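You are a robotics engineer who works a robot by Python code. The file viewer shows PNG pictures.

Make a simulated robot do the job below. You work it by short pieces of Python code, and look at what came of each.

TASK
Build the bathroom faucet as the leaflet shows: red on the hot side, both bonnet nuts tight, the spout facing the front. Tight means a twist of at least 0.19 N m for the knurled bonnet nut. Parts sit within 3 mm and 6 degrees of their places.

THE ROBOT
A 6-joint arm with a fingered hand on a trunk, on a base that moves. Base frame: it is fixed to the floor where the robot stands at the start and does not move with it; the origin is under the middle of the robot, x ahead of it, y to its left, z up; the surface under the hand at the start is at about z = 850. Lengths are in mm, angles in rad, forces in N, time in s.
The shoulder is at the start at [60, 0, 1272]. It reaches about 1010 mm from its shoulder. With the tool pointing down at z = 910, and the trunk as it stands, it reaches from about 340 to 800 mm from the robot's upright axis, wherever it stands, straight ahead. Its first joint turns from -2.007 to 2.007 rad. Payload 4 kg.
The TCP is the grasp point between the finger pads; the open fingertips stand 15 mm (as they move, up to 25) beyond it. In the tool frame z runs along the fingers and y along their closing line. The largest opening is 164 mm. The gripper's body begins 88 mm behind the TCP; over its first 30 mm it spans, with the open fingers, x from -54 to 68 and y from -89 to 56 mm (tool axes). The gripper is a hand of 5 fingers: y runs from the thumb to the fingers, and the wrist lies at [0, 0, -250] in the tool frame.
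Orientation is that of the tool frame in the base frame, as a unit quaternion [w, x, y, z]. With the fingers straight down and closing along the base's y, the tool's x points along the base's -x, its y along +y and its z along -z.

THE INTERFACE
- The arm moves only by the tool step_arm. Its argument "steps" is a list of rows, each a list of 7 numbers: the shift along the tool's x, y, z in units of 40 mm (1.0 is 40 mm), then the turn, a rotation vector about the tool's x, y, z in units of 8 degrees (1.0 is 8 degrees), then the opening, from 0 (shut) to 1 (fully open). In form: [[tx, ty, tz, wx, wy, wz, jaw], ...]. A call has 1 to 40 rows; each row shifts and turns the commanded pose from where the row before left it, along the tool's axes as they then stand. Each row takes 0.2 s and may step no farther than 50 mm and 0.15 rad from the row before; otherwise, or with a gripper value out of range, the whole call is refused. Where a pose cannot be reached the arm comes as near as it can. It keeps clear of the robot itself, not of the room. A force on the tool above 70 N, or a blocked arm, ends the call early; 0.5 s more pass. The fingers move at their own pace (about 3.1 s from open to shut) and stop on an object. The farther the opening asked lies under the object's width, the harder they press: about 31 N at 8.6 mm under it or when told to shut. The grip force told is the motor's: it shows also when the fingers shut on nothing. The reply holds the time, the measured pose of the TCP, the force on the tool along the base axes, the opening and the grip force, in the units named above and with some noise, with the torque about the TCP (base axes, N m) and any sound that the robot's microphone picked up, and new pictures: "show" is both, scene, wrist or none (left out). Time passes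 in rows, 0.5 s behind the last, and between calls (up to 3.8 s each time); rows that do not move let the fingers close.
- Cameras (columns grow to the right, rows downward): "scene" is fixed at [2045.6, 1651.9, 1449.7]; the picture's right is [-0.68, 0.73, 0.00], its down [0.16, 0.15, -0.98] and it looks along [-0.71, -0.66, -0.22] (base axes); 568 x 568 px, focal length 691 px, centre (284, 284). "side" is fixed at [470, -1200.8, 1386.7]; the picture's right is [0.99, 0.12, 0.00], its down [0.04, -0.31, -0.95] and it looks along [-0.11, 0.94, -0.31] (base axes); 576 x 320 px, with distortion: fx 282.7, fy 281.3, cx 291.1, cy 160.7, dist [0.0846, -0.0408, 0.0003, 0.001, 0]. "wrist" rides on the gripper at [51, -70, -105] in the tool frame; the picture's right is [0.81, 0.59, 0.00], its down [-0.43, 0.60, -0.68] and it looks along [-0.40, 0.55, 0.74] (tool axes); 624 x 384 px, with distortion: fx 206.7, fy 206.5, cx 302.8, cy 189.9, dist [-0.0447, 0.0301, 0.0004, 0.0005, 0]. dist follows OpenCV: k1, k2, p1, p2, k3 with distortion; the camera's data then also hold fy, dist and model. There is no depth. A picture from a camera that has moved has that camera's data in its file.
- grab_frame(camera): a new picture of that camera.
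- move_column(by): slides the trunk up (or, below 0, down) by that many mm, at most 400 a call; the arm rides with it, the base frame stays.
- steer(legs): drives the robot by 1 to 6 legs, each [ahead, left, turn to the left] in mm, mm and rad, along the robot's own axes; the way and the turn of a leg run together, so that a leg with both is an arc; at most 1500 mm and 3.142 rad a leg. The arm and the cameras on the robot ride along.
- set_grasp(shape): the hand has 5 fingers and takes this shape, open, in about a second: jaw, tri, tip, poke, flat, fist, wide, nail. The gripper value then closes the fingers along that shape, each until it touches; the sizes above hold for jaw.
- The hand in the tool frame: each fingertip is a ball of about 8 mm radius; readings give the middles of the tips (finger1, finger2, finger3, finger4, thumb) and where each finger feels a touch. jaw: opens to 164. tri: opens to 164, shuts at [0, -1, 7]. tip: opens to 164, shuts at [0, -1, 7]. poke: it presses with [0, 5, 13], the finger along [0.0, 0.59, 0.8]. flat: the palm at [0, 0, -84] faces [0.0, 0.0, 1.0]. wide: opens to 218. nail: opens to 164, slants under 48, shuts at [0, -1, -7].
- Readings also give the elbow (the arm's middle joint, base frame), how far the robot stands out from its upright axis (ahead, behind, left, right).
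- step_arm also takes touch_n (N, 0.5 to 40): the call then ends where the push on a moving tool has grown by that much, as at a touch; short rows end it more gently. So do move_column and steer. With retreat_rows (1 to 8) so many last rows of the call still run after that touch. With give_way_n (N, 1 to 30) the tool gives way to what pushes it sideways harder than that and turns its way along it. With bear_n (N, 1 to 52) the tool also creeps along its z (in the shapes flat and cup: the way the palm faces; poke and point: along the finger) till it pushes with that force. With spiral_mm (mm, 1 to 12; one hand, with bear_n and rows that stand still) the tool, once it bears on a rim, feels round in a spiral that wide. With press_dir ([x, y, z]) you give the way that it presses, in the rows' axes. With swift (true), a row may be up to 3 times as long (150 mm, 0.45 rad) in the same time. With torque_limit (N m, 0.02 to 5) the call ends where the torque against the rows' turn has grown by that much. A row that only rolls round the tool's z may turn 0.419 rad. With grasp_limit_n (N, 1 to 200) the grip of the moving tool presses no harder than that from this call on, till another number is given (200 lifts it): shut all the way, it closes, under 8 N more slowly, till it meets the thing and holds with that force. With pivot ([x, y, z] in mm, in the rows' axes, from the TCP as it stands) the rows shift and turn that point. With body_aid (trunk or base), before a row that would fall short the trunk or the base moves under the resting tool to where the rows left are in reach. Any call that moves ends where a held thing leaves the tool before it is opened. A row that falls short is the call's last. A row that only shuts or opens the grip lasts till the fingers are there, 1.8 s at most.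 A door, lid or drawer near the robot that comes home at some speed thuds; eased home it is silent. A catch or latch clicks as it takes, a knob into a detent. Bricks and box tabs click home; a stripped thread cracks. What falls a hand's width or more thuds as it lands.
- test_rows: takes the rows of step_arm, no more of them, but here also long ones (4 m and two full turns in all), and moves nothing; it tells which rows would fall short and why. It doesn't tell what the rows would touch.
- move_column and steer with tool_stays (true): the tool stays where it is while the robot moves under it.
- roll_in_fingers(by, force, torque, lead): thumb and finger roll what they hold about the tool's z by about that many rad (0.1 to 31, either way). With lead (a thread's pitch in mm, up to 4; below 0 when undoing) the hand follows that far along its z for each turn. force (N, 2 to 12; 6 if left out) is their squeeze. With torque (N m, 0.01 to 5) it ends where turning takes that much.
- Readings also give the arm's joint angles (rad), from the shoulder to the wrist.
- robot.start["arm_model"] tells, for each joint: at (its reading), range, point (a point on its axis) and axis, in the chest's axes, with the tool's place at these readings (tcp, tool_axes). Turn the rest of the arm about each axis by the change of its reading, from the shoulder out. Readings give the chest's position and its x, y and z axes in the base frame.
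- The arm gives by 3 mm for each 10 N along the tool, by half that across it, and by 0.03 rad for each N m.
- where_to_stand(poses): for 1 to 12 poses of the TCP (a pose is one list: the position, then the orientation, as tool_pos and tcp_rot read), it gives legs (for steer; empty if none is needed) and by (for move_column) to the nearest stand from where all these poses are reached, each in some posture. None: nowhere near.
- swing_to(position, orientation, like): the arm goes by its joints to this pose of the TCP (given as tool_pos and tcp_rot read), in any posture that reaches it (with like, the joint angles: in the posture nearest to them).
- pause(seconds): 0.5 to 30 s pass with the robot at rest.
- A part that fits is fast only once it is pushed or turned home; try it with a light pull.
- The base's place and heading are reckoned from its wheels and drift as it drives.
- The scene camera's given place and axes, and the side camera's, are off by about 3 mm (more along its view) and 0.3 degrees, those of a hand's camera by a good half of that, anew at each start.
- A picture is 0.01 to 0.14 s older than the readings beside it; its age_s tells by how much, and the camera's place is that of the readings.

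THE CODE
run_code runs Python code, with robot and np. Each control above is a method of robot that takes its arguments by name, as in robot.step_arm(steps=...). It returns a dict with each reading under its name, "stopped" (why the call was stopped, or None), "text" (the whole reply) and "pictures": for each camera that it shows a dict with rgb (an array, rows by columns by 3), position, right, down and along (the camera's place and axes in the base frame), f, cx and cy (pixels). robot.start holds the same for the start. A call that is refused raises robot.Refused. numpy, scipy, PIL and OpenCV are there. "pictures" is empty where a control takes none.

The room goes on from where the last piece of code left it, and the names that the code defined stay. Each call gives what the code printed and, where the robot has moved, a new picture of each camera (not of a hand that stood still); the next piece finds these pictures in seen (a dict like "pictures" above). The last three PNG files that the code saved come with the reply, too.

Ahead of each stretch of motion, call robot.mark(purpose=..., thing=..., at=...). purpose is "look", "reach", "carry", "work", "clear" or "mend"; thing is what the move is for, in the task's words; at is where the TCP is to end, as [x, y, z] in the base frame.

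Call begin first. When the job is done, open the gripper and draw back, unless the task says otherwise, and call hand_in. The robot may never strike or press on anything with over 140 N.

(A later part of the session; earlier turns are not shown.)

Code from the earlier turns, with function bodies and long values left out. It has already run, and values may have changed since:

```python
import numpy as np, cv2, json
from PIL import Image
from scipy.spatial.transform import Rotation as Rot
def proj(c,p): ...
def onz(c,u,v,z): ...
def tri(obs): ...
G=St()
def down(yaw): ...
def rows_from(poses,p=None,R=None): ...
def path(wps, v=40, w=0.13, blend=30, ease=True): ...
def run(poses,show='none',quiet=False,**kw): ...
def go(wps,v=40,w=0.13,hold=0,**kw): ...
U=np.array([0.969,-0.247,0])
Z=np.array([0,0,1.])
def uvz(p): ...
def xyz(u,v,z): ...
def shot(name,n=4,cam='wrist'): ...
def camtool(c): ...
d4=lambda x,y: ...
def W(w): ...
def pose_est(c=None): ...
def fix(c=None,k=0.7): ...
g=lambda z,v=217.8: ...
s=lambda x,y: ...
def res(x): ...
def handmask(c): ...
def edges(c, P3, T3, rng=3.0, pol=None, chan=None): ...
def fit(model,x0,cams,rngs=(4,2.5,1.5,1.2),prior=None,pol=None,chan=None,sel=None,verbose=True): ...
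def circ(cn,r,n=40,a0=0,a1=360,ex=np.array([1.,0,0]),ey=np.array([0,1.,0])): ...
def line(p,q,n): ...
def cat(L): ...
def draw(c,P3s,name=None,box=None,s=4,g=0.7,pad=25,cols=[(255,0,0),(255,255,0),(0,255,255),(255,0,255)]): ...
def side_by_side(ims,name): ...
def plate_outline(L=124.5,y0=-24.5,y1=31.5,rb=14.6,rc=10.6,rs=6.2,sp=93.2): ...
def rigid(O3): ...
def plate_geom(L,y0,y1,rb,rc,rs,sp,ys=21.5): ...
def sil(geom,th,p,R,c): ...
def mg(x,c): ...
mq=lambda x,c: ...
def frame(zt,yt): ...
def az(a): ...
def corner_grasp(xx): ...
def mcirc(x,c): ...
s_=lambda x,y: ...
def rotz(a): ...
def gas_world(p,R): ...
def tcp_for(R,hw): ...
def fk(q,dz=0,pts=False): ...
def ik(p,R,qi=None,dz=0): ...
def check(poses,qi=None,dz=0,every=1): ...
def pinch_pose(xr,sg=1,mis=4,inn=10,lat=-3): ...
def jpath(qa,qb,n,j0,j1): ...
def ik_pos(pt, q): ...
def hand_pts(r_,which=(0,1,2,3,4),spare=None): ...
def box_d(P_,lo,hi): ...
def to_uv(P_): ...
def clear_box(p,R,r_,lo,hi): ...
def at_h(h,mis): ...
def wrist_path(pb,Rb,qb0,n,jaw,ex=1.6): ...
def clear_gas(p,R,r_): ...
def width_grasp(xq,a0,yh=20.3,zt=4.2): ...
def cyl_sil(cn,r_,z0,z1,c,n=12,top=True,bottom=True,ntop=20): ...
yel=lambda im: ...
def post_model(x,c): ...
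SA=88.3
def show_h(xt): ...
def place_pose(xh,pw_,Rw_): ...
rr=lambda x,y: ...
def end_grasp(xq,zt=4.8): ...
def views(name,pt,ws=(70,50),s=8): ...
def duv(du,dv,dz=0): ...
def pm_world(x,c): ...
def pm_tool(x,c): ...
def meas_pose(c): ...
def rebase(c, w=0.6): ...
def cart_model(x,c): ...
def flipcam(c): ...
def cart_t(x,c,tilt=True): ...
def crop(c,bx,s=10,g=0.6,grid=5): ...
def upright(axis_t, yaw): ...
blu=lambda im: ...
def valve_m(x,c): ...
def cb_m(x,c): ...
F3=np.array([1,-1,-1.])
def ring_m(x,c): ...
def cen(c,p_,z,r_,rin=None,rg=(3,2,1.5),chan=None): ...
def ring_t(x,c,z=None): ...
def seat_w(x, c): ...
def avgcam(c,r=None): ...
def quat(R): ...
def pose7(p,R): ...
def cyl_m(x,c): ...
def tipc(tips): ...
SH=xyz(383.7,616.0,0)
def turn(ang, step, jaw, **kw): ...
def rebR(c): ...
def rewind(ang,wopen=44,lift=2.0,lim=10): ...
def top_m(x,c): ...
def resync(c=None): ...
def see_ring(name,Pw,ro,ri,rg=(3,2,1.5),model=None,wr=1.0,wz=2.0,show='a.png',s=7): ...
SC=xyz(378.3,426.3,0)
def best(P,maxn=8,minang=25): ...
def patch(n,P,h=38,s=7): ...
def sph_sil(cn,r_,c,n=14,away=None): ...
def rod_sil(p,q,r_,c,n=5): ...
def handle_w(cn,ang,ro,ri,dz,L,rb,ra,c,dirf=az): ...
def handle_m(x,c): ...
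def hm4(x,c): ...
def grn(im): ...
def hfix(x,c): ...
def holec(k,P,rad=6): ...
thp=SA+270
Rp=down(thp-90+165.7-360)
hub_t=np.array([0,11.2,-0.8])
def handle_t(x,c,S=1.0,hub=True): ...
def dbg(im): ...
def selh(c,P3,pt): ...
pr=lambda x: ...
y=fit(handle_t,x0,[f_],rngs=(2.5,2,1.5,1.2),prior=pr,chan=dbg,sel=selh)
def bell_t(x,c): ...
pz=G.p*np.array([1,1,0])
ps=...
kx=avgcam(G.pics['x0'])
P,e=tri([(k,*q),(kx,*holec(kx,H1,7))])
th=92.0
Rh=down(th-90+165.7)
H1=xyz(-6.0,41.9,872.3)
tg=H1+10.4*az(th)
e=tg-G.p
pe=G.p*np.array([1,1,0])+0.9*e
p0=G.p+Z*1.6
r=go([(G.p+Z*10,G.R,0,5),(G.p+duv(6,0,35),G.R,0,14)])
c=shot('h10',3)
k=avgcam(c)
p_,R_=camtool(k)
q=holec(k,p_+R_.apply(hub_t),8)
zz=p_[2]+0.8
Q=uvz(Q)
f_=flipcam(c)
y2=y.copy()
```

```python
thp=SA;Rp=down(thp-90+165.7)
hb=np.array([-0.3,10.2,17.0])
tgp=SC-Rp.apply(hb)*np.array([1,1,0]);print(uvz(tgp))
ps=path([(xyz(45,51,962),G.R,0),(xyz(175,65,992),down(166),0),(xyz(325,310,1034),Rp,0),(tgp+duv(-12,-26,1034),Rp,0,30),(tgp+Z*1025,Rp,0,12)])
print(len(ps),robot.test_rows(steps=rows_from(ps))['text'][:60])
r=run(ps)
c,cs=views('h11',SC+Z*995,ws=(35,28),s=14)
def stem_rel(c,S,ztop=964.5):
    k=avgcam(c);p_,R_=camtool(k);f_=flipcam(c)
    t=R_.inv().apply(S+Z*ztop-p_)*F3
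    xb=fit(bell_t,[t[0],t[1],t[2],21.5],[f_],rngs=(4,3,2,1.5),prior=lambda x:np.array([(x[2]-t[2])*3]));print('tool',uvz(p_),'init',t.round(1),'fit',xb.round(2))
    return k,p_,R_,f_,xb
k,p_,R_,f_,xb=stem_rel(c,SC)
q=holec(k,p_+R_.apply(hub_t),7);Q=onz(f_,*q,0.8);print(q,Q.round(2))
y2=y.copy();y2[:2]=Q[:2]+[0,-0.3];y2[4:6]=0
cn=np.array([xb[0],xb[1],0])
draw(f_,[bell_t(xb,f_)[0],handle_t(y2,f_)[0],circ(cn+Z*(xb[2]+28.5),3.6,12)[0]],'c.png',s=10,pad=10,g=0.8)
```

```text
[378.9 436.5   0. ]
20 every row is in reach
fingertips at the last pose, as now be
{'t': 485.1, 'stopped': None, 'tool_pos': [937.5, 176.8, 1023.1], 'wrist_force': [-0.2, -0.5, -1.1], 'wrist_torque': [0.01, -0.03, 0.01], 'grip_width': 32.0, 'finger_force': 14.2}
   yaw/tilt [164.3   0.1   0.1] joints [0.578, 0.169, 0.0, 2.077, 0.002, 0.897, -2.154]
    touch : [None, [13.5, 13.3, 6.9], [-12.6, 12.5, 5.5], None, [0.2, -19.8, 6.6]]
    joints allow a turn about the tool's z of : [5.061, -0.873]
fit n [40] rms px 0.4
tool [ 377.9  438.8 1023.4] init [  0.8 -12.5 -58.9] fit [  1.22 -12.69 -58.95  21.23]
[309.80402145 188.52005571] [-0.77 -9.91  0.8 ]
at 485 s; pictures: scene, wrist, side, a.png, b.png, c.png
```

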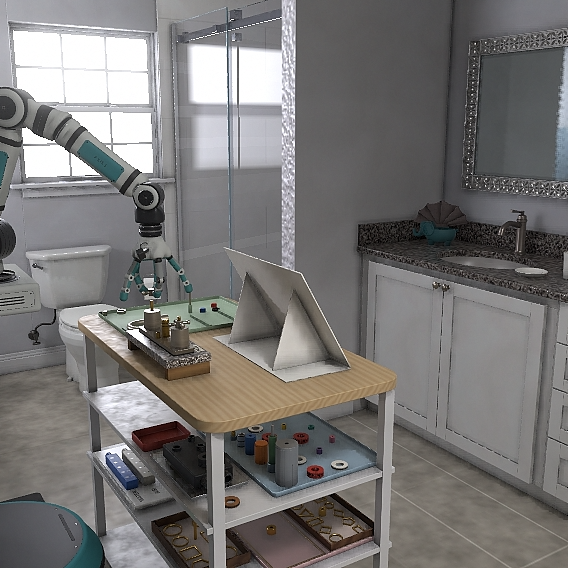

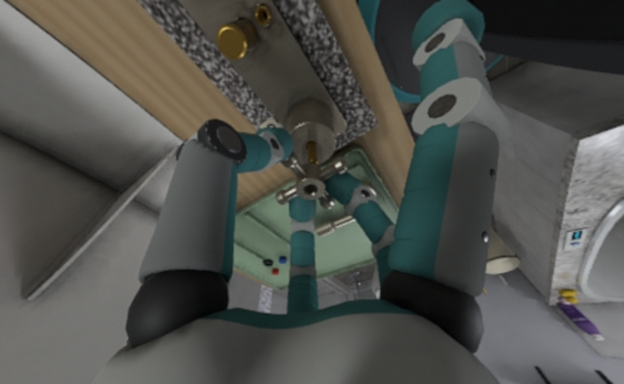

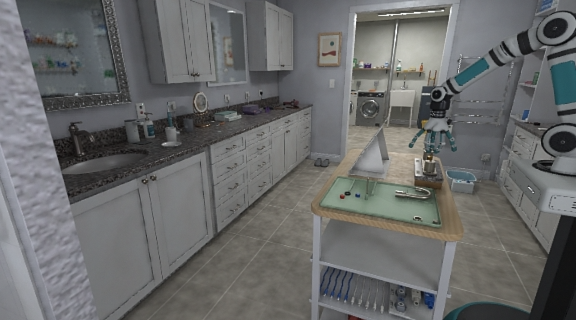

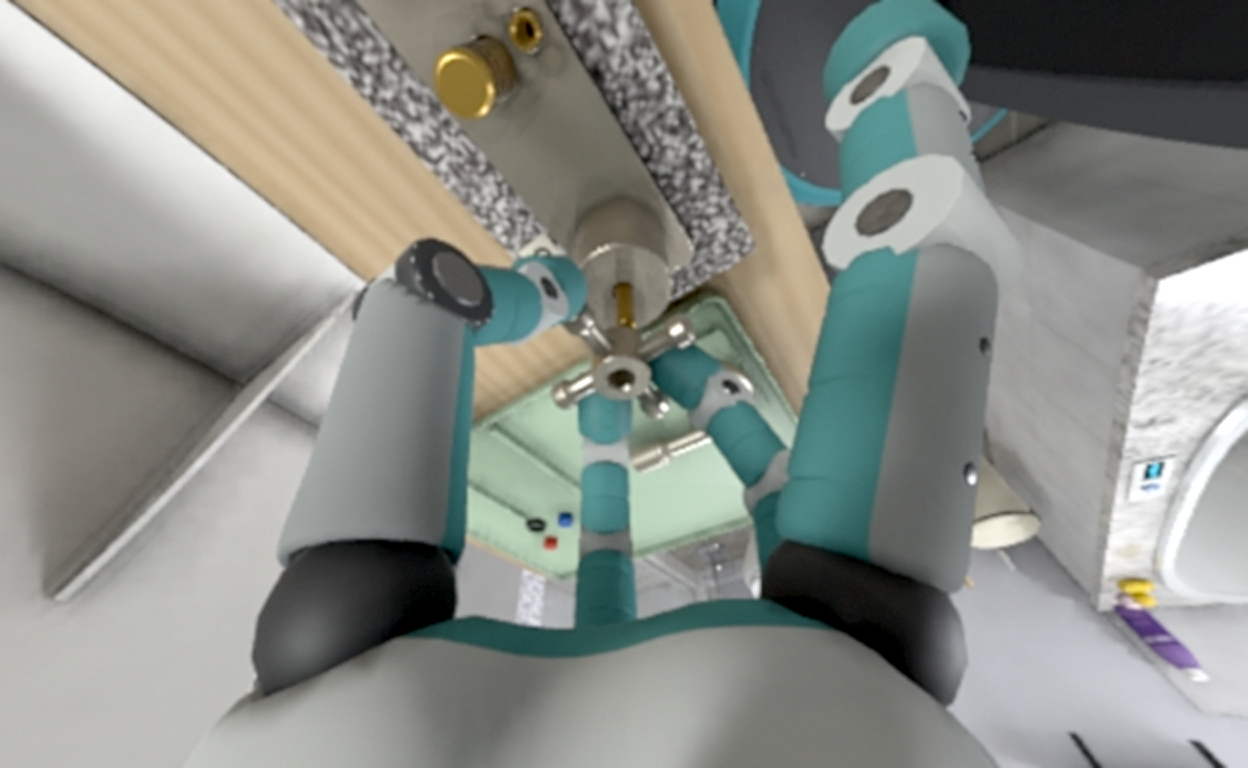

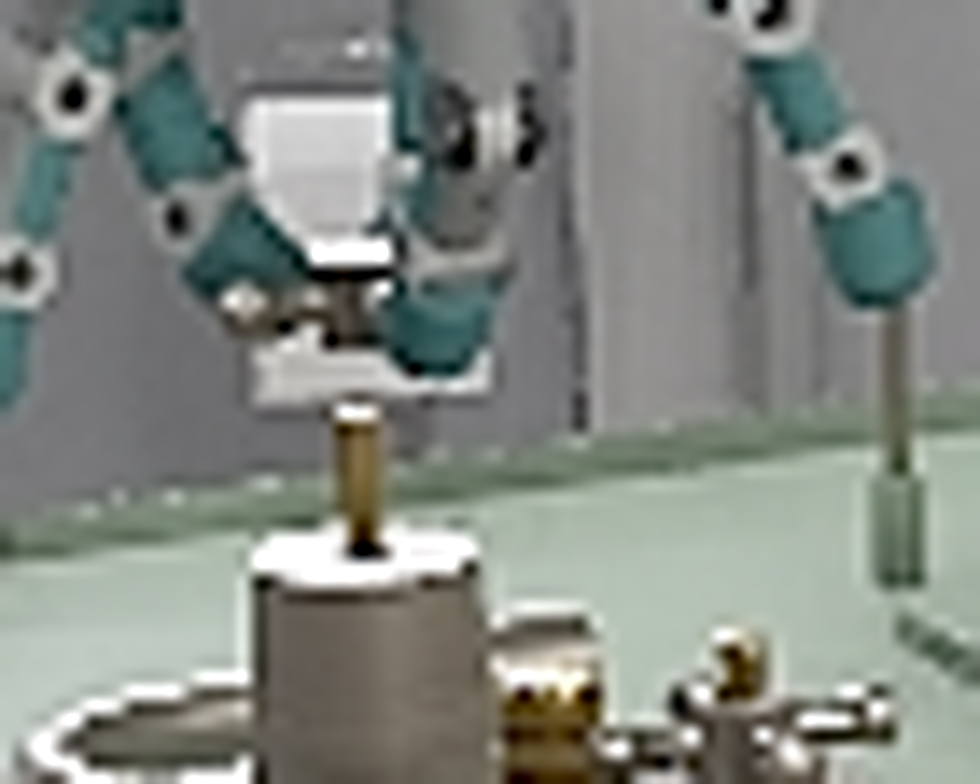

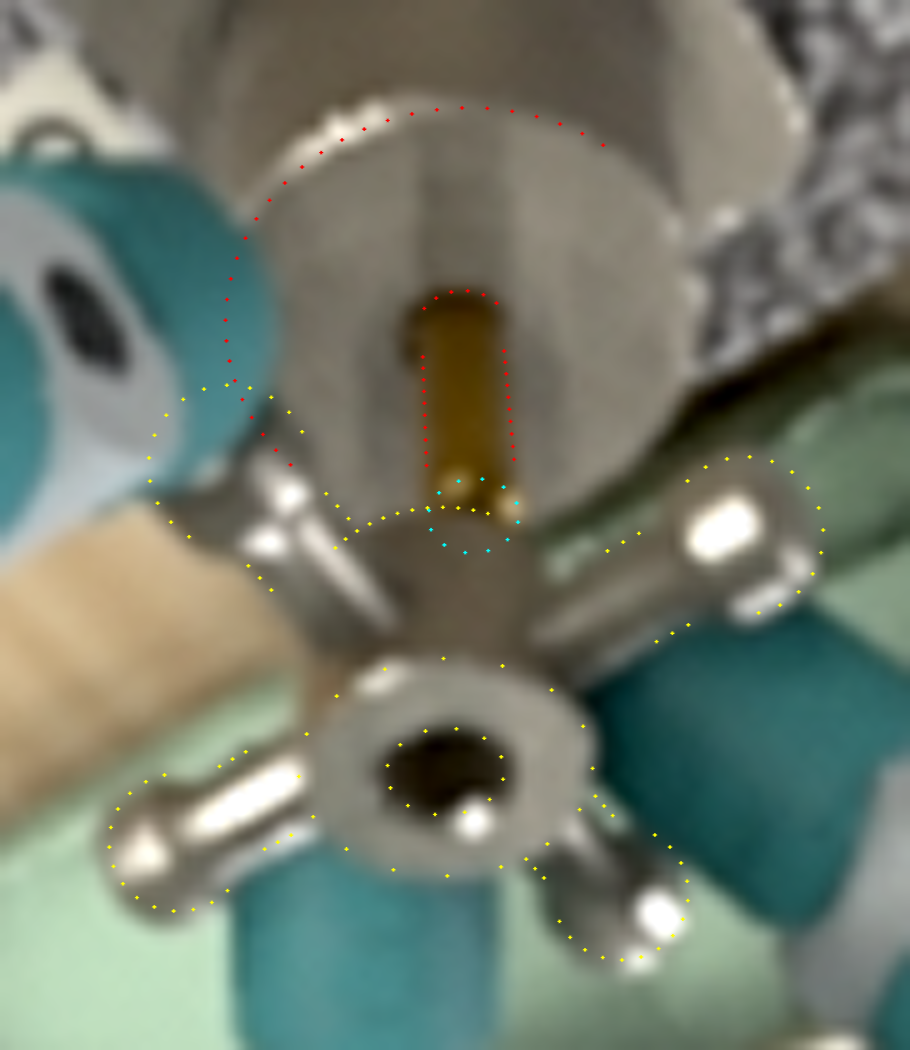

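```python
resync(c)
p0=G.p*np.array([1,1,0])+R_.apply([1.5,2.1,0])*np.array([1,1,0])
r=go([(p0+Z*1018,Rp,0,4),(p0+Z*1012,Rp,0,3),(p0+Z*1004,Rp,0,3),(p0+Z*976,Rp,0,5)],touch_n=4)
print(uvz(G.p))
c=shot('h12',3);k=avgcam(c);f_=flipcam(c)
Image.fromarray(crop(c,(265,125,365,225),s=9,g=0.8,grid=10)).save('a.png')
```

```text
{'t': 488.4, 'stopped': "stopped in row 13: the force on the tool changed by as much as was asked; the commanded pose now lies on the row's line, as far along as the tool got", 'tool_pos': [937.6, 175.4, 979.6], 'wrist_force': [-0.7, -0.3, 0.0], 'wrist_torque': [-0.02, 0.05, -0.03], 'grip_width': 32.5, 'finger_force': 14.3}
   yaw/tilt [164.3   0.1   0.1] joints [0.574, 0.241, 0.0, 2.112, 0.003, 0.789, -2.152]
    touch : [None, [12.7, 13.1, 6.5], [-12.3, 12.3, 5.4], None, [0.8, -20.2, 6.7]]
    joints allow a turn about the tool's z of : [5.061, -0.873]
    stopped in row 13 : the force on the tool changed by as much as was asked; the commanded pose now lies on the row's line, as far along as the tool got
[378.3 437.4 979.6]
at 488 s; pictures: scene, wrist, side, a.png
```

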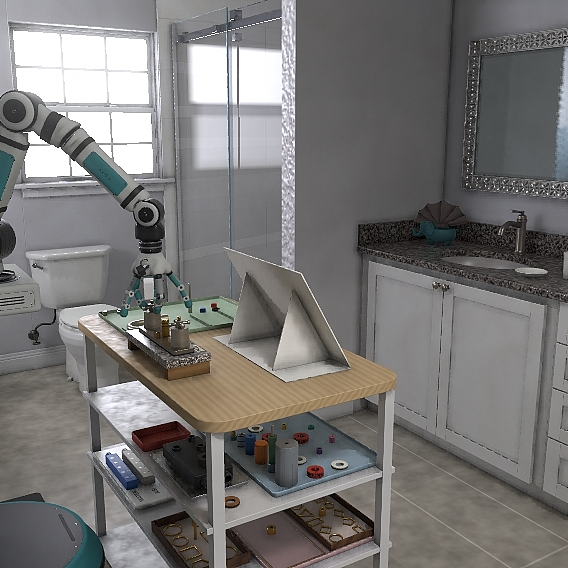

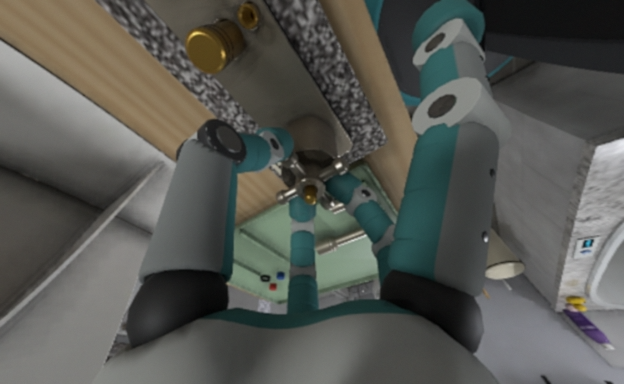

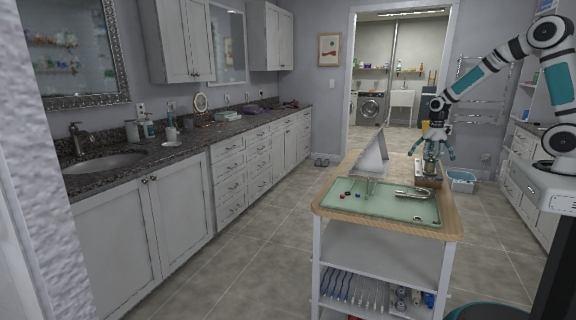

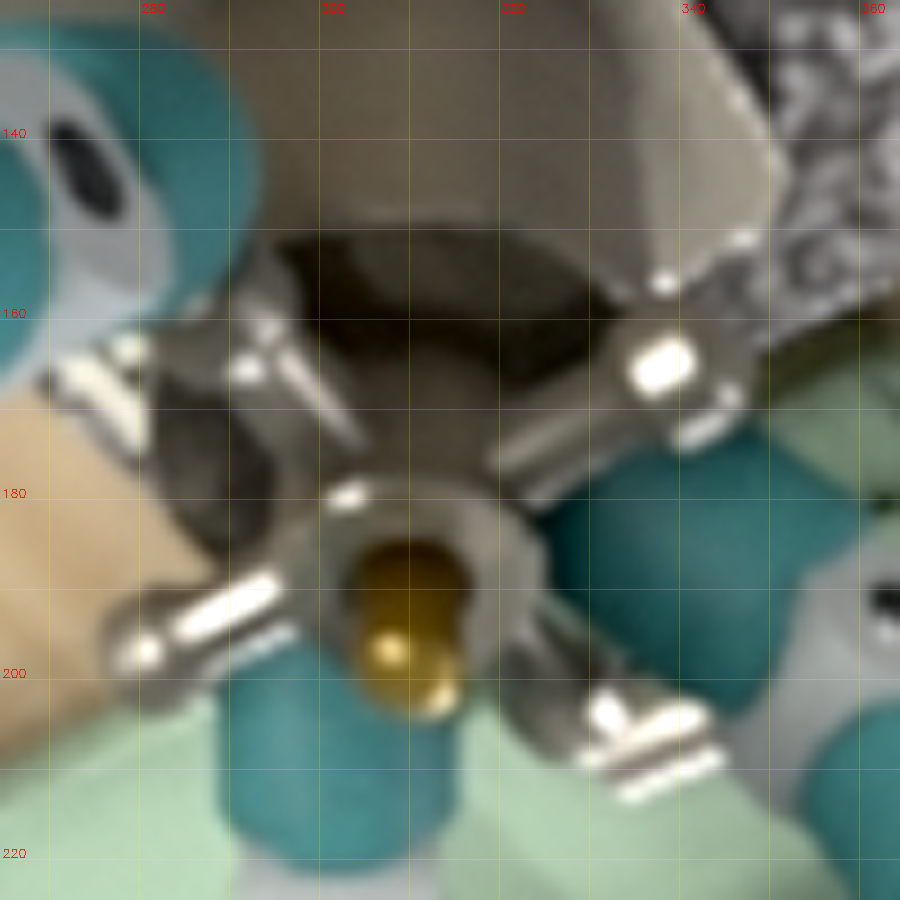

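```python
print('red',best(xyz(30,111,866),8))
print('blue',best(xyz(91,148,866),14))
print('rod',best(xyz(128,128,955),20))
print('oring',best(xyz(44,154,860),12))
```

```text
red [(107, 'w1', [420.0, 79.0], False), (110, 'h9', [294.0, 54.0], False), (143, 'w2', [391.0, 59.0], False), (144, 'h8', [294.0, 41.0], False), (146, 'h10', [289.0, 52.0], False), (163, 'w0', [384.0, 59.0], False), (169, 'x1', [274.0, 216.0], False), (184, 'x2', [280.0, 192.0], False)]
blue [(153, 'w1', [459.0, 181.0], True), (168, 'd1', [255.0, 90.0], False), (180, 'w2', [430.0, 147.0], True), (181, 'g8', [346.0, 224.0], False), (181, 'g9', [346.0, 222.0], False), (183, 'g10', [344.0, 219.0], False), (183, 'g2', [340.0, 224.0], False), (185, 'g11', [345.0, 219.0], False), (185, 'g6', [346.0, 223.0], False), (189, 'g3', [337.0, 215.0], False), (196, 'g7', [344.0, 210.0], False), (197, 'g5', [342.0, 208.0], False), (198, 'w0', [421.0, 138.0], False), (199, 'g1', [333.0, 204.0], False)]
rod [(71, 'd1', [297.0, 91.0], False), (105, 'd0', [295.0, 70.0], False), (132, 'd2', [299.0, 55.0], False), (148, 'b5', [342.0, 256.0], False), (148, 'w2', [446.0, 294.0], False), (153, 'g9', [456.0, 350.0], False), (154, 'g10', [451.0, 341.0], False), (154, 'g8', [456.0, 353.0], False), (155, 'g11', [450.0, 339.0], False), (156, 'g2', [443.0, 350.0], False), (157, 'g3', [431.0, 326.0], False), (157, 'g6', [452.0, 346.0], False), (160, 'g1', [417.0, 301.0], False), (160, 'w0', [434.0, 263.0], True), (162, 'g4', [419.0, 298.0], False), (162, 'g5', [434.0, 308.0], False), (162, 'g7', [438.0, 313.0], False), (163, 'u1', [159.0, 321.0], False), (169, 'u0', [182.0, 258.0], False), (173, 'u2', [184.0, 258.0], False)]
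oring [(139, 'w1', [505.0, 94.0], False), (169, 'w2', [458.0, 72.0], True), (188, 'w0', [443.0, 71.0], False), (194, 'd1', [237.0, 138.0], False), (201, 'x1', [304.0, 237.0], True), (202, 'g8', [299.0, 235.0], True), (202, 'g9', [299.0, 234.0], True), (203, 'g2', [294.0, 235.0], True), (204, 'g10', [299.0, 232.0], True), (205, 'g11', [299.0, 231.0], True), (205, 'g6', [300.0, 234.0], True), (209, 'g3', [292.0, 226.0], True)]
at 488 s; pictures: none, as the robot has not moved
```

```python
def redc(im): im=im.astype(np.float32);return (im[...,0]-0.5*(im[...,1]+im[...,2]))/(im.sum(-1)/3+10)*100
def bluc(im): im=im.astype(np.float32);return (im[...,2]-0.5*(im[...,1]+im[...,0]))/(im.sum(-1)/3+10)*100
def capm(x,c): return cyl_sil(xyz(x[0],x[1],0),x[2],x[4],x[3],c,n=8,ntop=20)
kr=[avgcam(G.pics[n]) for n in ['w1','w2','w0','x1','x2']]
xr=fit(capm,[30,111,10,868,854],kr,chan=redc,prior=lambda x:np.array([(x[4]-854)*1]));print('red',xr.round(1))
kb=[avgcam(G.pics[n]) for n in ['d1','g8','w0','g2']]
xbl=fit(capm,[91,148,10,868,854],kb,chan=bluc,prior=lambda x:np.array([(x[4]-854)*1]));print('blue',xbl.round(1))
side_by_side([draw(k,[capm(xr,k)[0]],None,s=5,pad=10) for k in (kr[0],kr[3])]+[draw(k,[capm(xbl,k)[0]],None,s=6,pad=10) for k in kb[:3]],'a.png')
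side_by_side([patch(n,xyz(128,128,950),h=16) for n in ['d1','d2','b5']],'b.png')
side_by_side([patch(n,xyz(128,128,950),h=16) for n in ['w2','g9','u0']],'c.png')
```

```text
fit n [54, 49, 50, 32, 14] rms px 0.46
red [ 31.2 111.    9.9 865.7 855.3]
fit n [54, 51, 35, 49] rms px 0.45
blue [ 90.4 147.9   9.3 868.2 855.8]
at 488 s; pictures: a.png, b.png, c.png
```

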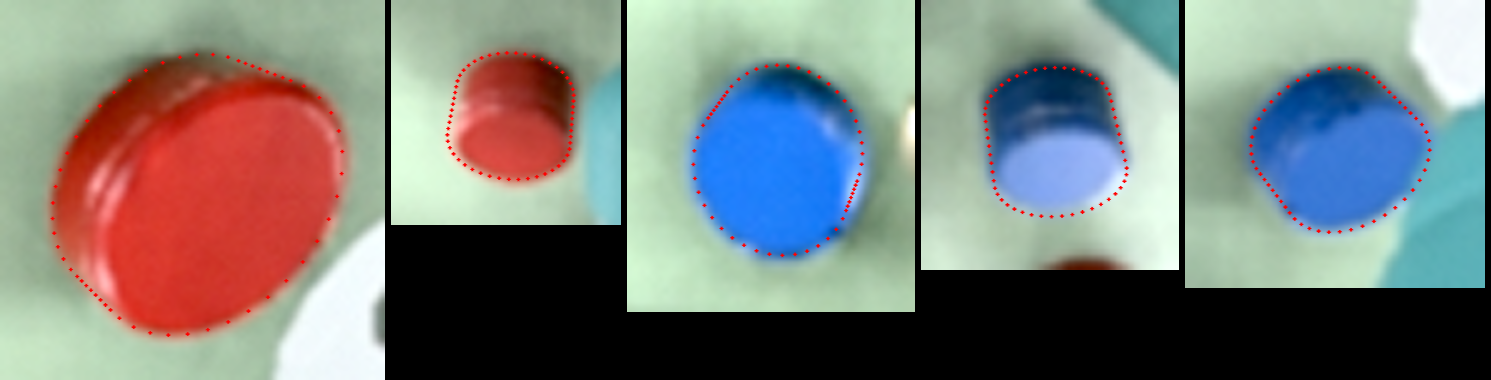

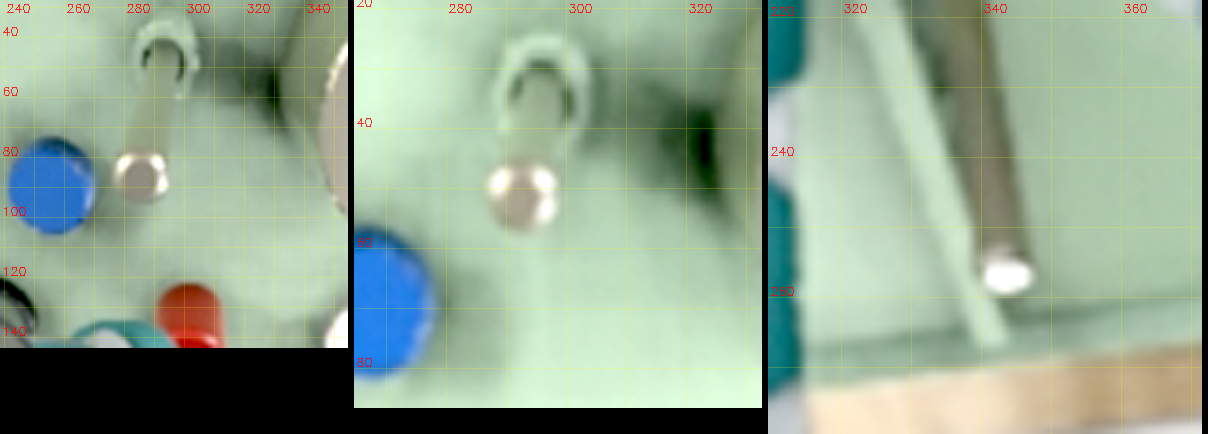

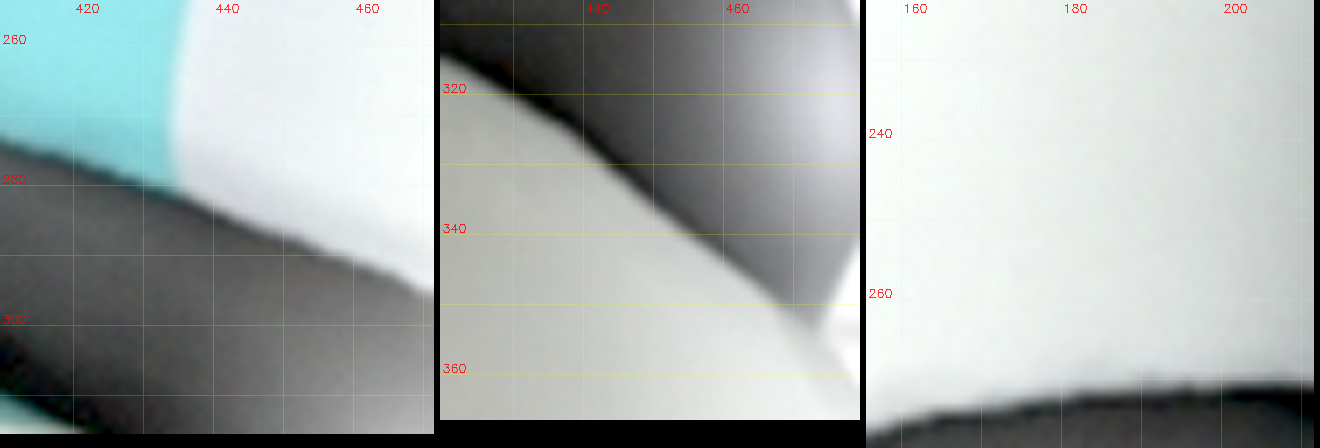

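```python
A_=lambda n:avgcam(G.pics[n])
P,e=tri([(A_('d1'),285,88),(A_('d2'),290.7,52),(A_('b5'),341.8,257)]);print('rod top',uvz(P),e)
RODTOP=P
for z in (880,885): print(z,uvz(onz(A_('d1'),293,48,z)),uvz(onz(A_('d2'),294,35,z)))
cs=G.pics['h0s'];ph=np.array(G.pics['h0']['tp'])
q=proj(cs,ph)
L=[circ(ph+Z*84,54,24)[0],circ(ph+Z*88,45,24)[0],line(xyz(uvz(P)[0],uvz(P)[1],854),P,14)[0]]
draw(cs,L,'a.png',s=10,pad=14,g=0.8)
```

```text
rod top [127.7 132.2 953.4] [0.7, 0.8, 1.0]
880 [127.4 132.  880. ] [127.4 133.5 880. ]
885 [128.1 132.1 885. ] [127.9 133.5 885. ]
at 488 s; pictures: a.png
```

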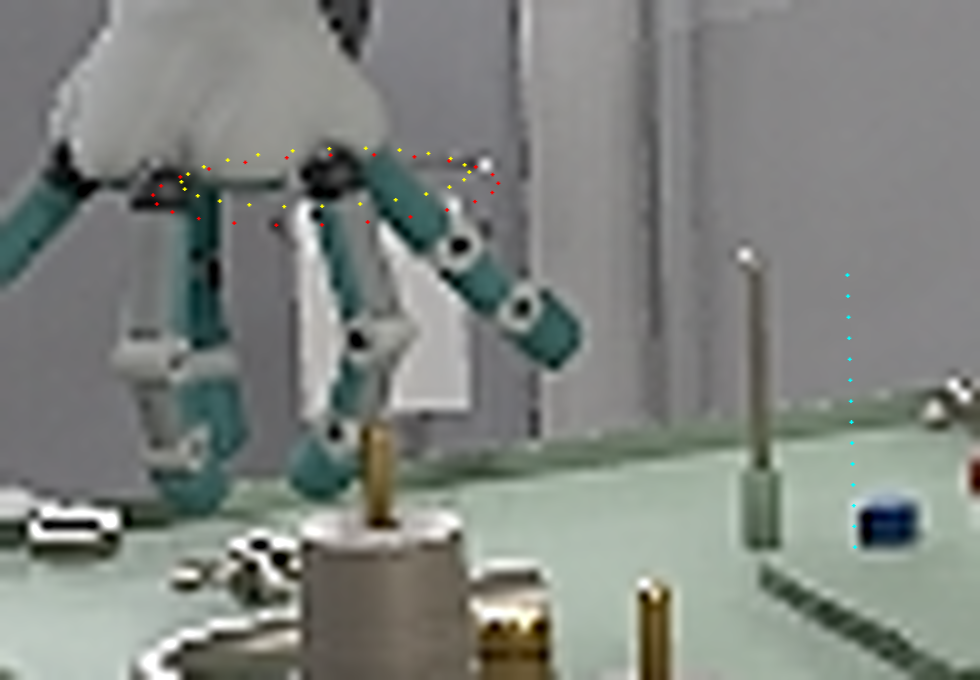

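```python
BL=xyz(90.4,147.9,866.7);RE=xyz(31.2,111,866.5)
rodaz=-22.8
def lean(R,azi,deg):
    # lean the hand's back (wrist) toward azimuth azi
    return Rot.from_rotvec(np.cross(Z,az(azi))*np.radians(deg))*R
Rc0=down(rodaz+18+165.7);Rc=lean(Rc0,rodaz+180,3.5)
print((Rc.apply([0,0,-84])@U).round(1))
tg=BL*np.array([1,1,0])+Z*870.5+az(rodaz+180)*0.4
resync(c);pz=G.p*np.array([1,1,0])
robot.mark(purpose='clear',thing='cross handle',at=[float(pz[0]),float(pz[1]),1016.])
run([(G.p,Rp,W(46))],grasp_limit_n=200,quiet=True);print(G.last['touch'],G.last['wrist_force'])
robot.mark(purpose='reach',thing='blue cap',at=[float(v) for v in tg])
ps=path([(pz+Z*1018,Rp,W(46),20),(xyz(300,340,1018),Rp,W(40)),(tg*np.array([1,1,0])+duv(12,12,988),Rc,W(31)),(tg*np.array([1,1,0])+Z*968,Rc,W(31),20),(tg+Z*35,Rc,W(31),22)])
print(len(ps),robot.test_rows(steps=rows_from(ps))['text'][:60])
r=run(ps);print(r['fingertips'])
c,cs=views('k0',xyz(120,140,930),ws=(60,45),s=9)
k=avgcam(c);p_,R_=camtool(k)
xk=fit(capm,[90.4,147.9,9.5,867,854.5],[k],chan=bluc,prior=lambda x:np.array([(x[4]-854.5)*1,(x[3]-866.8)*1]));print(xk.round(1),'tool',uvz(p_))
draw(k,[capm(xk,k)[0],line(RODTOP-Z*100,RODTOP,20)[0]],'c.png',s=4,pad=20,g=0.8)
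```

```text
-4.7
[None, [14.0, 11.8, 6.2], [-13.2, 14.0, 7.6], None, [-0.4, -21.0, 6.7]] [0.5, 0.3, 0.8]
17 every row is in reach
fingertips at the last pose, as now be
{'t': 493.9, 'stopped': None, 'tool_pos': [585.6, -33.1, 905.0], 'wrist_force': [0.1, -0.2, 0.2], 'wrist_torque': [0.01, 0.03, 0.0], 'grip_width': 32.2, 'finger_force': 0.1}
   yaw/tilt [160.8   3.2   1.1] joints [-0.082, 0.901, 0.0, 1.241, 0.031, 1.047, -1.449]
    joints allow a turn about the tool's z of : [4.363, -1.571]
[[112.5, -35.5, -10.7], [13.9, 19.5, 6.1], [-13.9, 18.7, 6.9], [-111.3, -35.9, -8.4], [-0.3, -24.4, 6.4]]
fit n [34] rms px 0.24
[ 90.3 147.4   9.  866.7 854.6] tool [ 88.7 148.1 904.6]
at 494 s; pictures: scene, wrist, side, a.png, b.png, c.png
```

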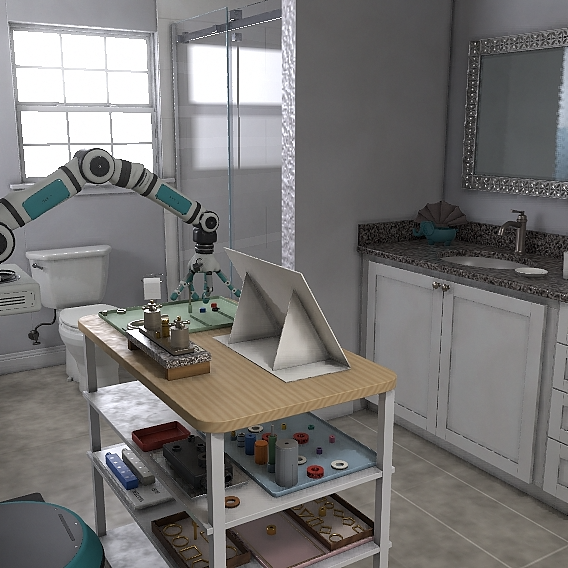

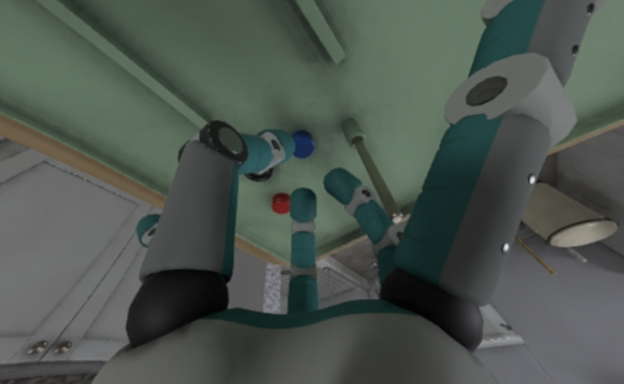

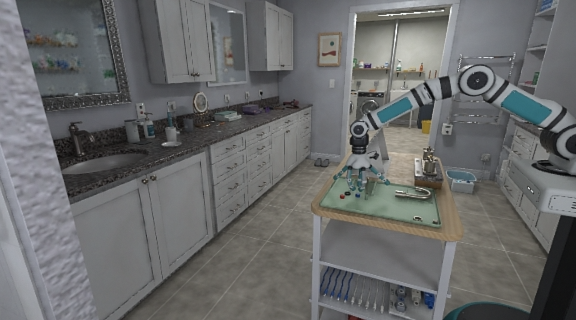

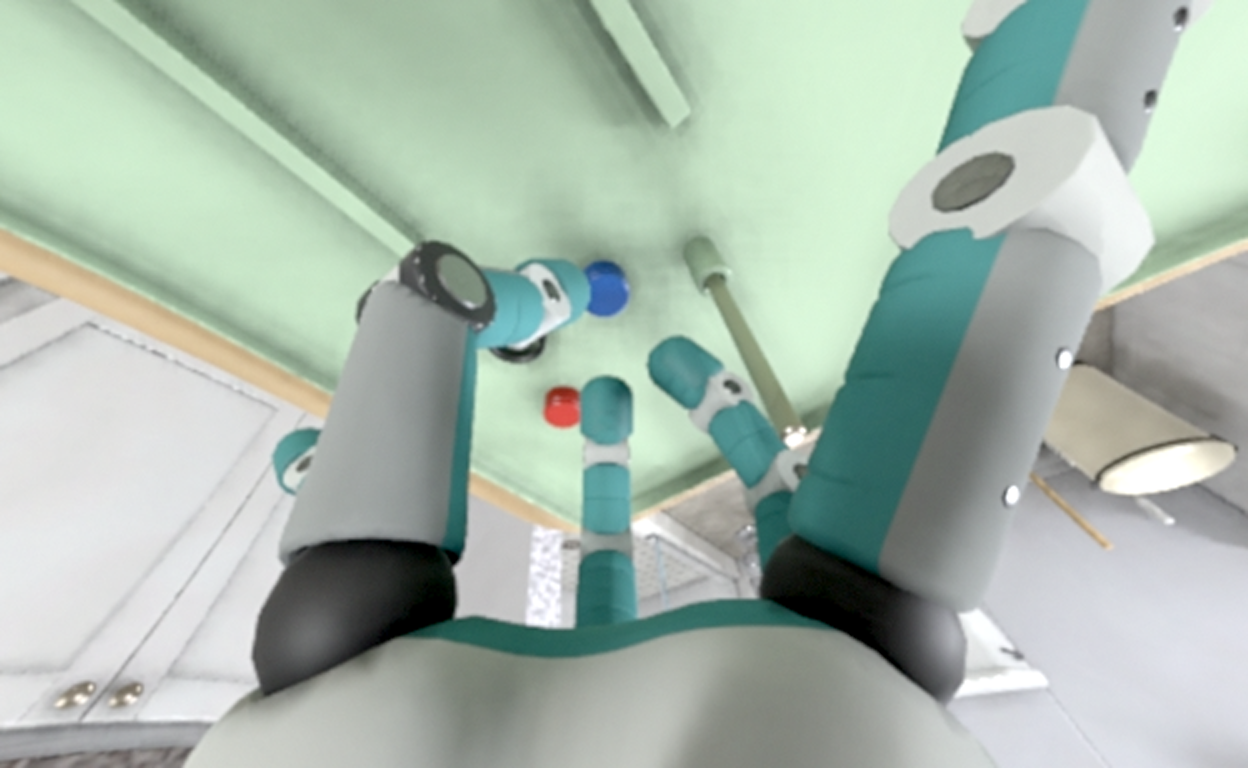

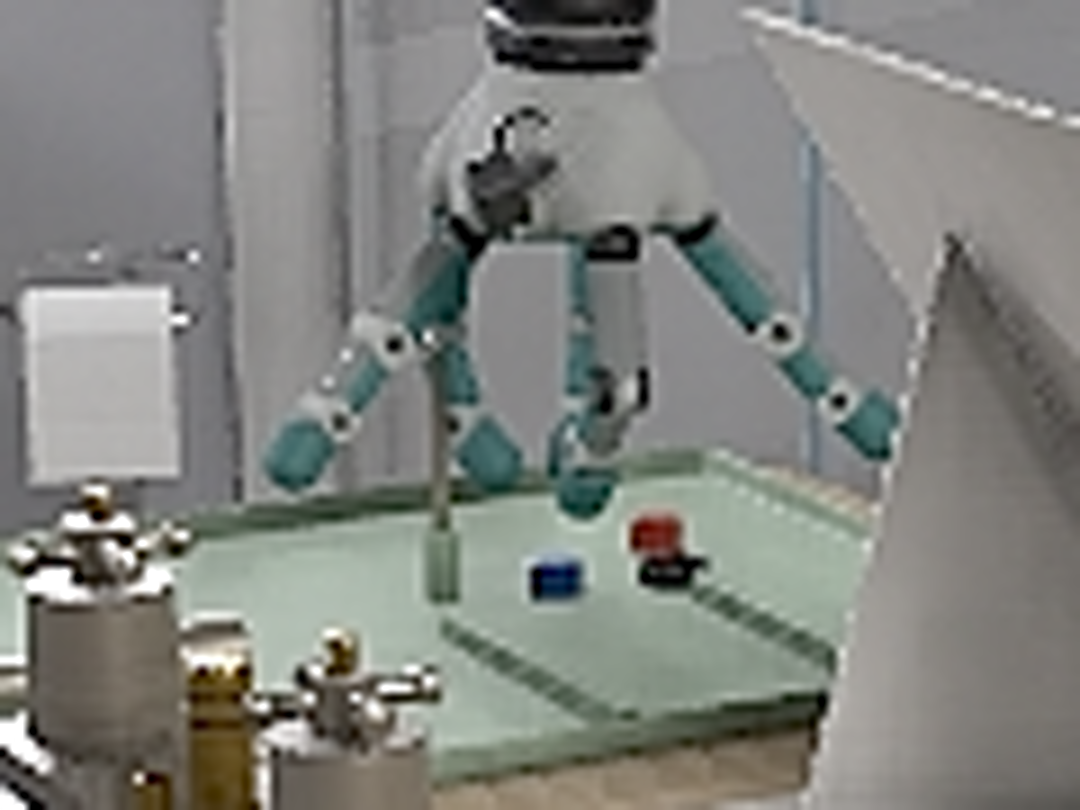

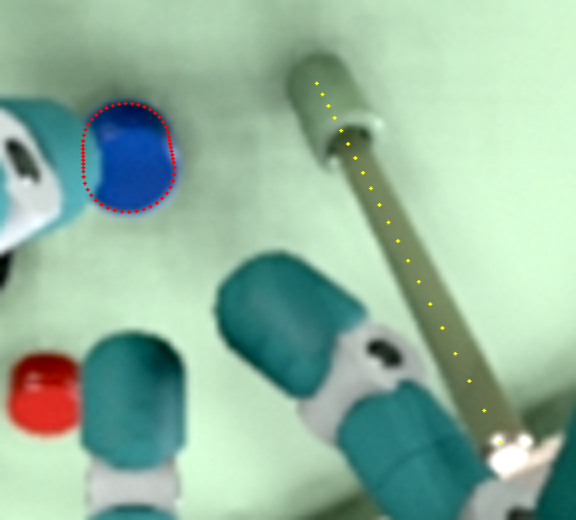

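```python
print(G.log[-2]['grip_width'],G.log[-2]['finger_force'])
resync(c)
BL=xyz(90.3,147.5,866.7);tg=BL+az(rodaz+180)*0.4
e=tg-G.p;e[2]=0;pe=G.p*np.array([1,1,0])+0.9*e
r=go([(pe+Z*886,Rc,W(31),10),(pe+Z*871.5,Rc,W(31),5)],touch_n=2.5)
c=shot('k1',3);k=avgcam(c);p_,R_=camtool(k)
xk=fit(capm,[90.3,147.5,9.3,866.8,854.5],[k],chan=bluc,prior=lambda x:np.array([(x[4]-854.5)*1,(x[3]-866.8)*1]));print(xk.round(1),'tool',uvz(p_))
draw(k,[capm(xk,k)[0],line(RODTOP-Z*100,RODTOP,20)[0]],'a.png',s=4,pad=30,g=0.8)
```

```text
34.3 0.1
{'t': 495.9, 'stopped': None, 'tool_pos': [587.4, -32.4, 871.5], 'wrist_force': [0.6, -0.3, 0.7], 'wrist_torque': [0.03, -0.05, -0.01], 'grip_width': 32.2, 'finger_force': 0.0}
   yaw/tilt [160.8   3.2   1. ] joints [-0.082, 0.953, 0.0, 1.243, 0.031, 0.998, -1.45]
    joints allow a turn about the tool's z of : [4.363, -1.571]
fit n [44] rms px 0.35
[ 90.5 147.8   9.5 866.5 854.8] tool [ 90.2 149.  871.2]
at 496 s; pictures: scene, wrist, side, a.png
```

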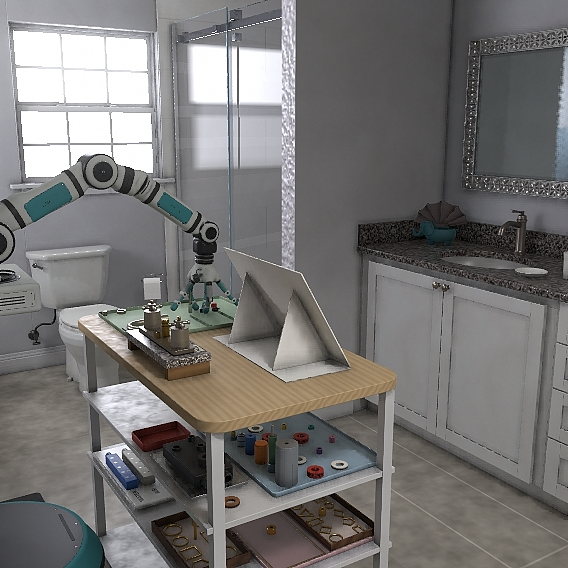

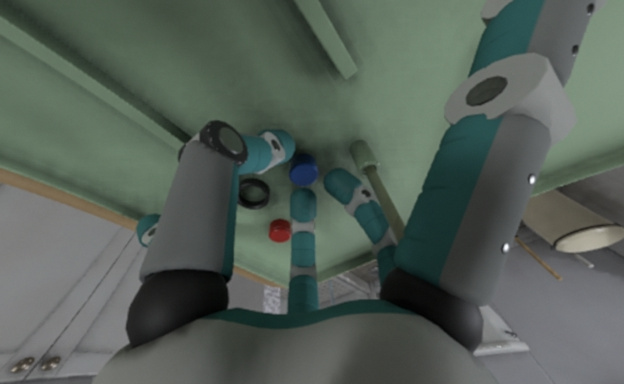

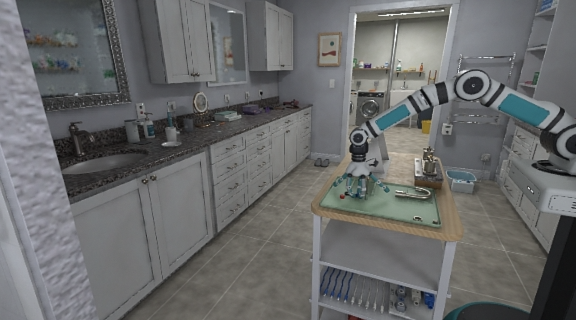

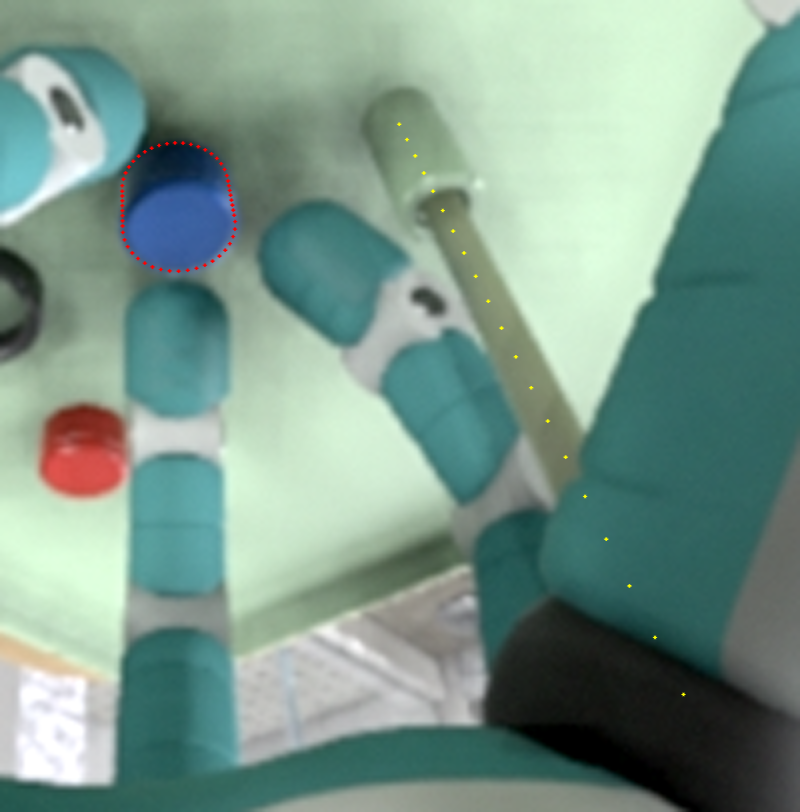

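```python
p0=G.p-Z*1.0+duv(0,-0.6)
r=run([(p0,Rc,W(28)),(p0,Rc,0),(p0,Rc,0)],grasp_limit_n=10)
robot.mark(purpose='carry',thing='blue cap',at=[float(SC[0]),float(SC[1]),998.])
if r['grip_width']>15:
    r=go([(G.p+Z*12,G.R,0,6),(G.p+Z*35,G.R,0,14)])
c=shot('k2',3);k=avgcam(c);p_,R_=camtool(k);f_=flipcam(c)
def cap_t(x,c):
    Rr=Rot.from_rotvec([x[3],x[4],0]);ex,ey,ez=Rr.as_matrix().T;cn=np.array(x[:3]);r_,h=x[5],x[6]
    d=c['position']-cn;a0=np.degrees(np.arctan2(d@ey,d@ex));L=[circ(cn,r_,24,a0+85,a0+275,ex,ey),circ(cn-ez*h,r_,18,a0-80,a0+80,ex,ey)]
    for s in(1,-1):
        a=np.radians(a0+s*84);q=cn+r_*(np.cos(a)*ex+np.sin(a)*ey);L.append(line(q,q-ez*h,6))
    return cat(L)
def notfinger(c,P3,pt):
    im=c['rgbf'];teal=(im[...,1]>im[...,0]*1.35)&(im[...,2]>im[...,0]*1.35)&(im[...,1]>0.8*im[...,2])
    m=cv2.dilate(teal.astype(np.uint8),np.ones((3,3),np.uint8))>0;ii=pt.round().astype(int);return ~m[ii[:,1],ii[:,0]]
f_['hm']=np.zeros((384,624),bool)
yc=fit(cap_t,[0,0,-3.8,0,0,9.5,12],[f_],chan=bluc,prior=lambda x:np.array([x[3]*6,x[4]*6,(x[5]-9.5)*3,(x[6]-12)*2,(x[2]+3.8)*1]));print(yc.round(2),np.degrees(yc[3:5]).round(1),r['fingertips'])
draw(f_,[cap_t(yc,f_)[0]],'a.png',s=12,pad=18,g=0.7)
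```

```text
{'t': 497.5, 'stopped': None, 'tool_pos': [587.3, -32.9, 871.0], 'wrist_force': [0.4, 0.0, -0.2], 'wrist_torque': [-0.01, -0.05, 0.01], 'grip_width': 17.4, 'finger_force': 9.6}
   yaw/tilt [160.8   3.2   1. ] joints [-0.082, 0.953, 0.0, 1.241, 0.031, 0.998, -1.449]
    mean force : [-0.64, 0.0, 0.72]
    touch : [None, [5.9, 8.3, 6.9], [-4.9, 6.6, 5.9], None, [-0.4, -10.2, 5.4]]
    joints allow a turn about the tool's z of : [4.363, -1.571]
{'t': 499.0, 'stopped': None, 'tool_pos': [586.4, -33.9, 904.6], 'wrist_force': [0.3, -0.6, -0.5], 'wrist_torque': [0.03, 0.01, -0.01], 'grip_width': 16.7, 'finger_force': 9.6}
   yaw/tilt [160.8   3.2   1. ] joints [-0.082, 0.897, 0.0, 1.248, 0.03, 1.049, -1.447]
    touch : [None, [5.6, 7.8, 5.8], [-5.1, 7.0, 4.9], None, [0.0, -10.9, 5.7]]
    joints allow a turn about the tool's z of : [4.363, -1.571]
fit n [40] rms px 0.36
[ 1.83 -0.14 -3.94 -0.09  0.11  9.38 11.9 ] [-5.1  6. ] [[90.1, -29.1, 5.1], [9.2, 13.0, 5.0], [-7.6, 10.9, 6.4], [-90.3, -29.8, 5.2], [-0.3, -15.8, 5.8]]
at 499 s; pictures: scene, wrist, side, a.png
```

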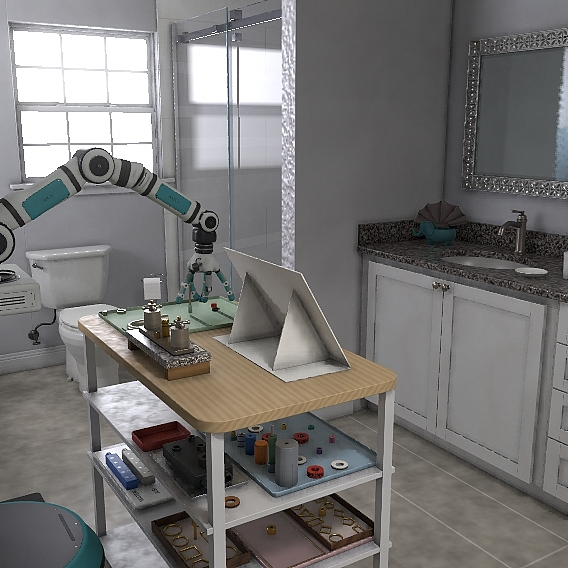

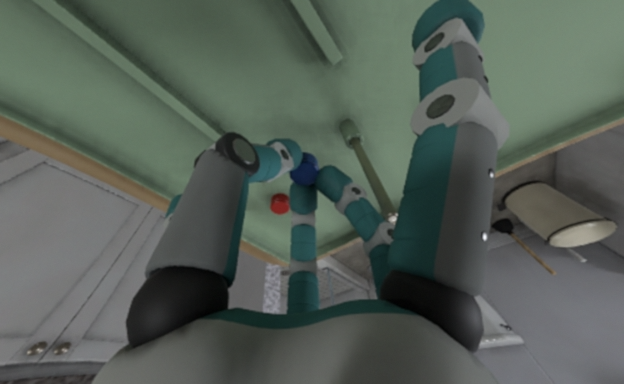

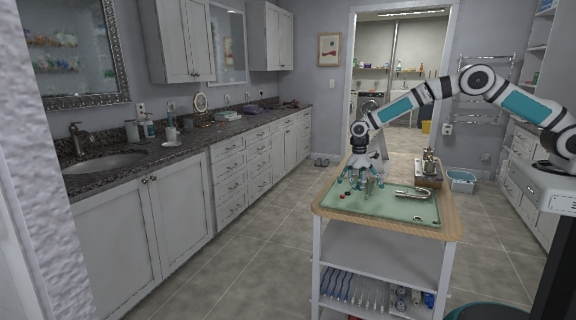

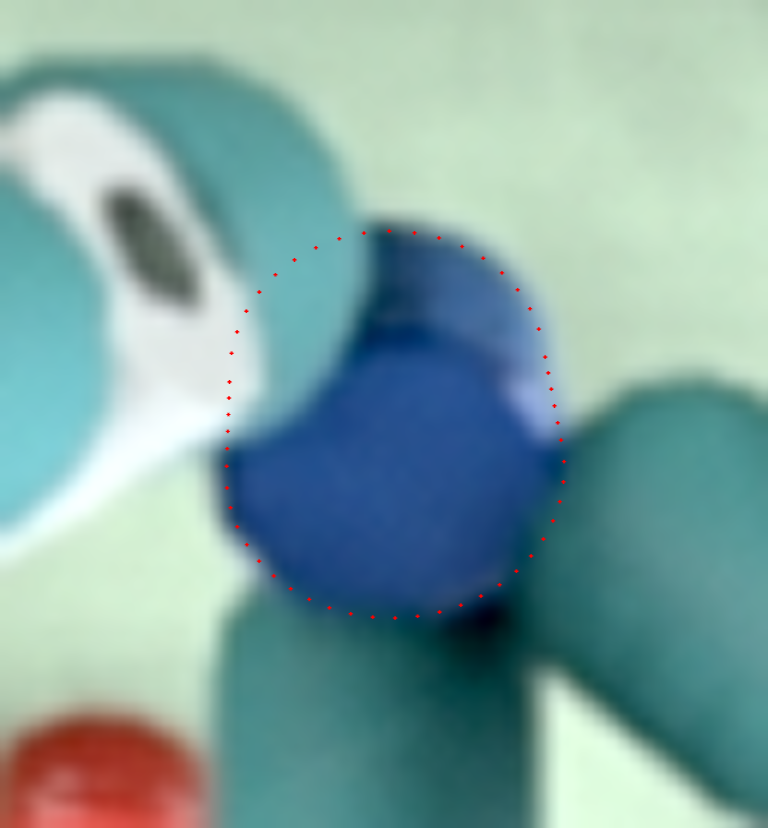

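```python
bx=(283,145,325,195)
side_by_side([crop(G.pics['k1'],bx,s=16,g=0.7),crop(G.pics['k2'],bx,s=16,g=0.7)],'a.png')
def lum(im): return np.minimum(np.sqrt(im[...,1]+4)*12,125)
for n in ['k1','k2']:
    f_=flipcam(G.pics[n]);f_['hm']=np.zeros((384,624),bool)
    def sel(c,P3,pt):
        uv=np.atleast_2d(proj(c,P3));return (uv[:,0]>303)&(uv[:,1]<169)|(uv[:,0]<296)&(uv[:,1]>170)&(uv[:,1]<181)|(n=='k1')
    yc=fit(cap_t,[0,0,-3.8,0,0,9.8,12.5],[f_],sel=sel,prior=lambda x:np.array([x[3]*6,x[4]*6,(x[5]-9.8)*3,(x[6]-12.5)*2,(x[2]+3.8)*1]));print(n,yc.round(2),np.degrees(yc[3:5]).round(1))
print('world up in flip',(R_.inv().apply(Z)*F3).round(3))
```

```text
fit n [49] rms px 0.38
k1 [ 0.4  -1.6  -4.05  0.18  0.05  9.65 12.21] [10.5  3.1]
fit n [20] rms px 0.27
k2 [ 1.44 -0.65 -3.81 -0.03  0.09  9.81 12.47] [-1.6  5.4]
world up in flip [ 0.056 -0.016  0.998]
at 499 s; pictures: a.png
```

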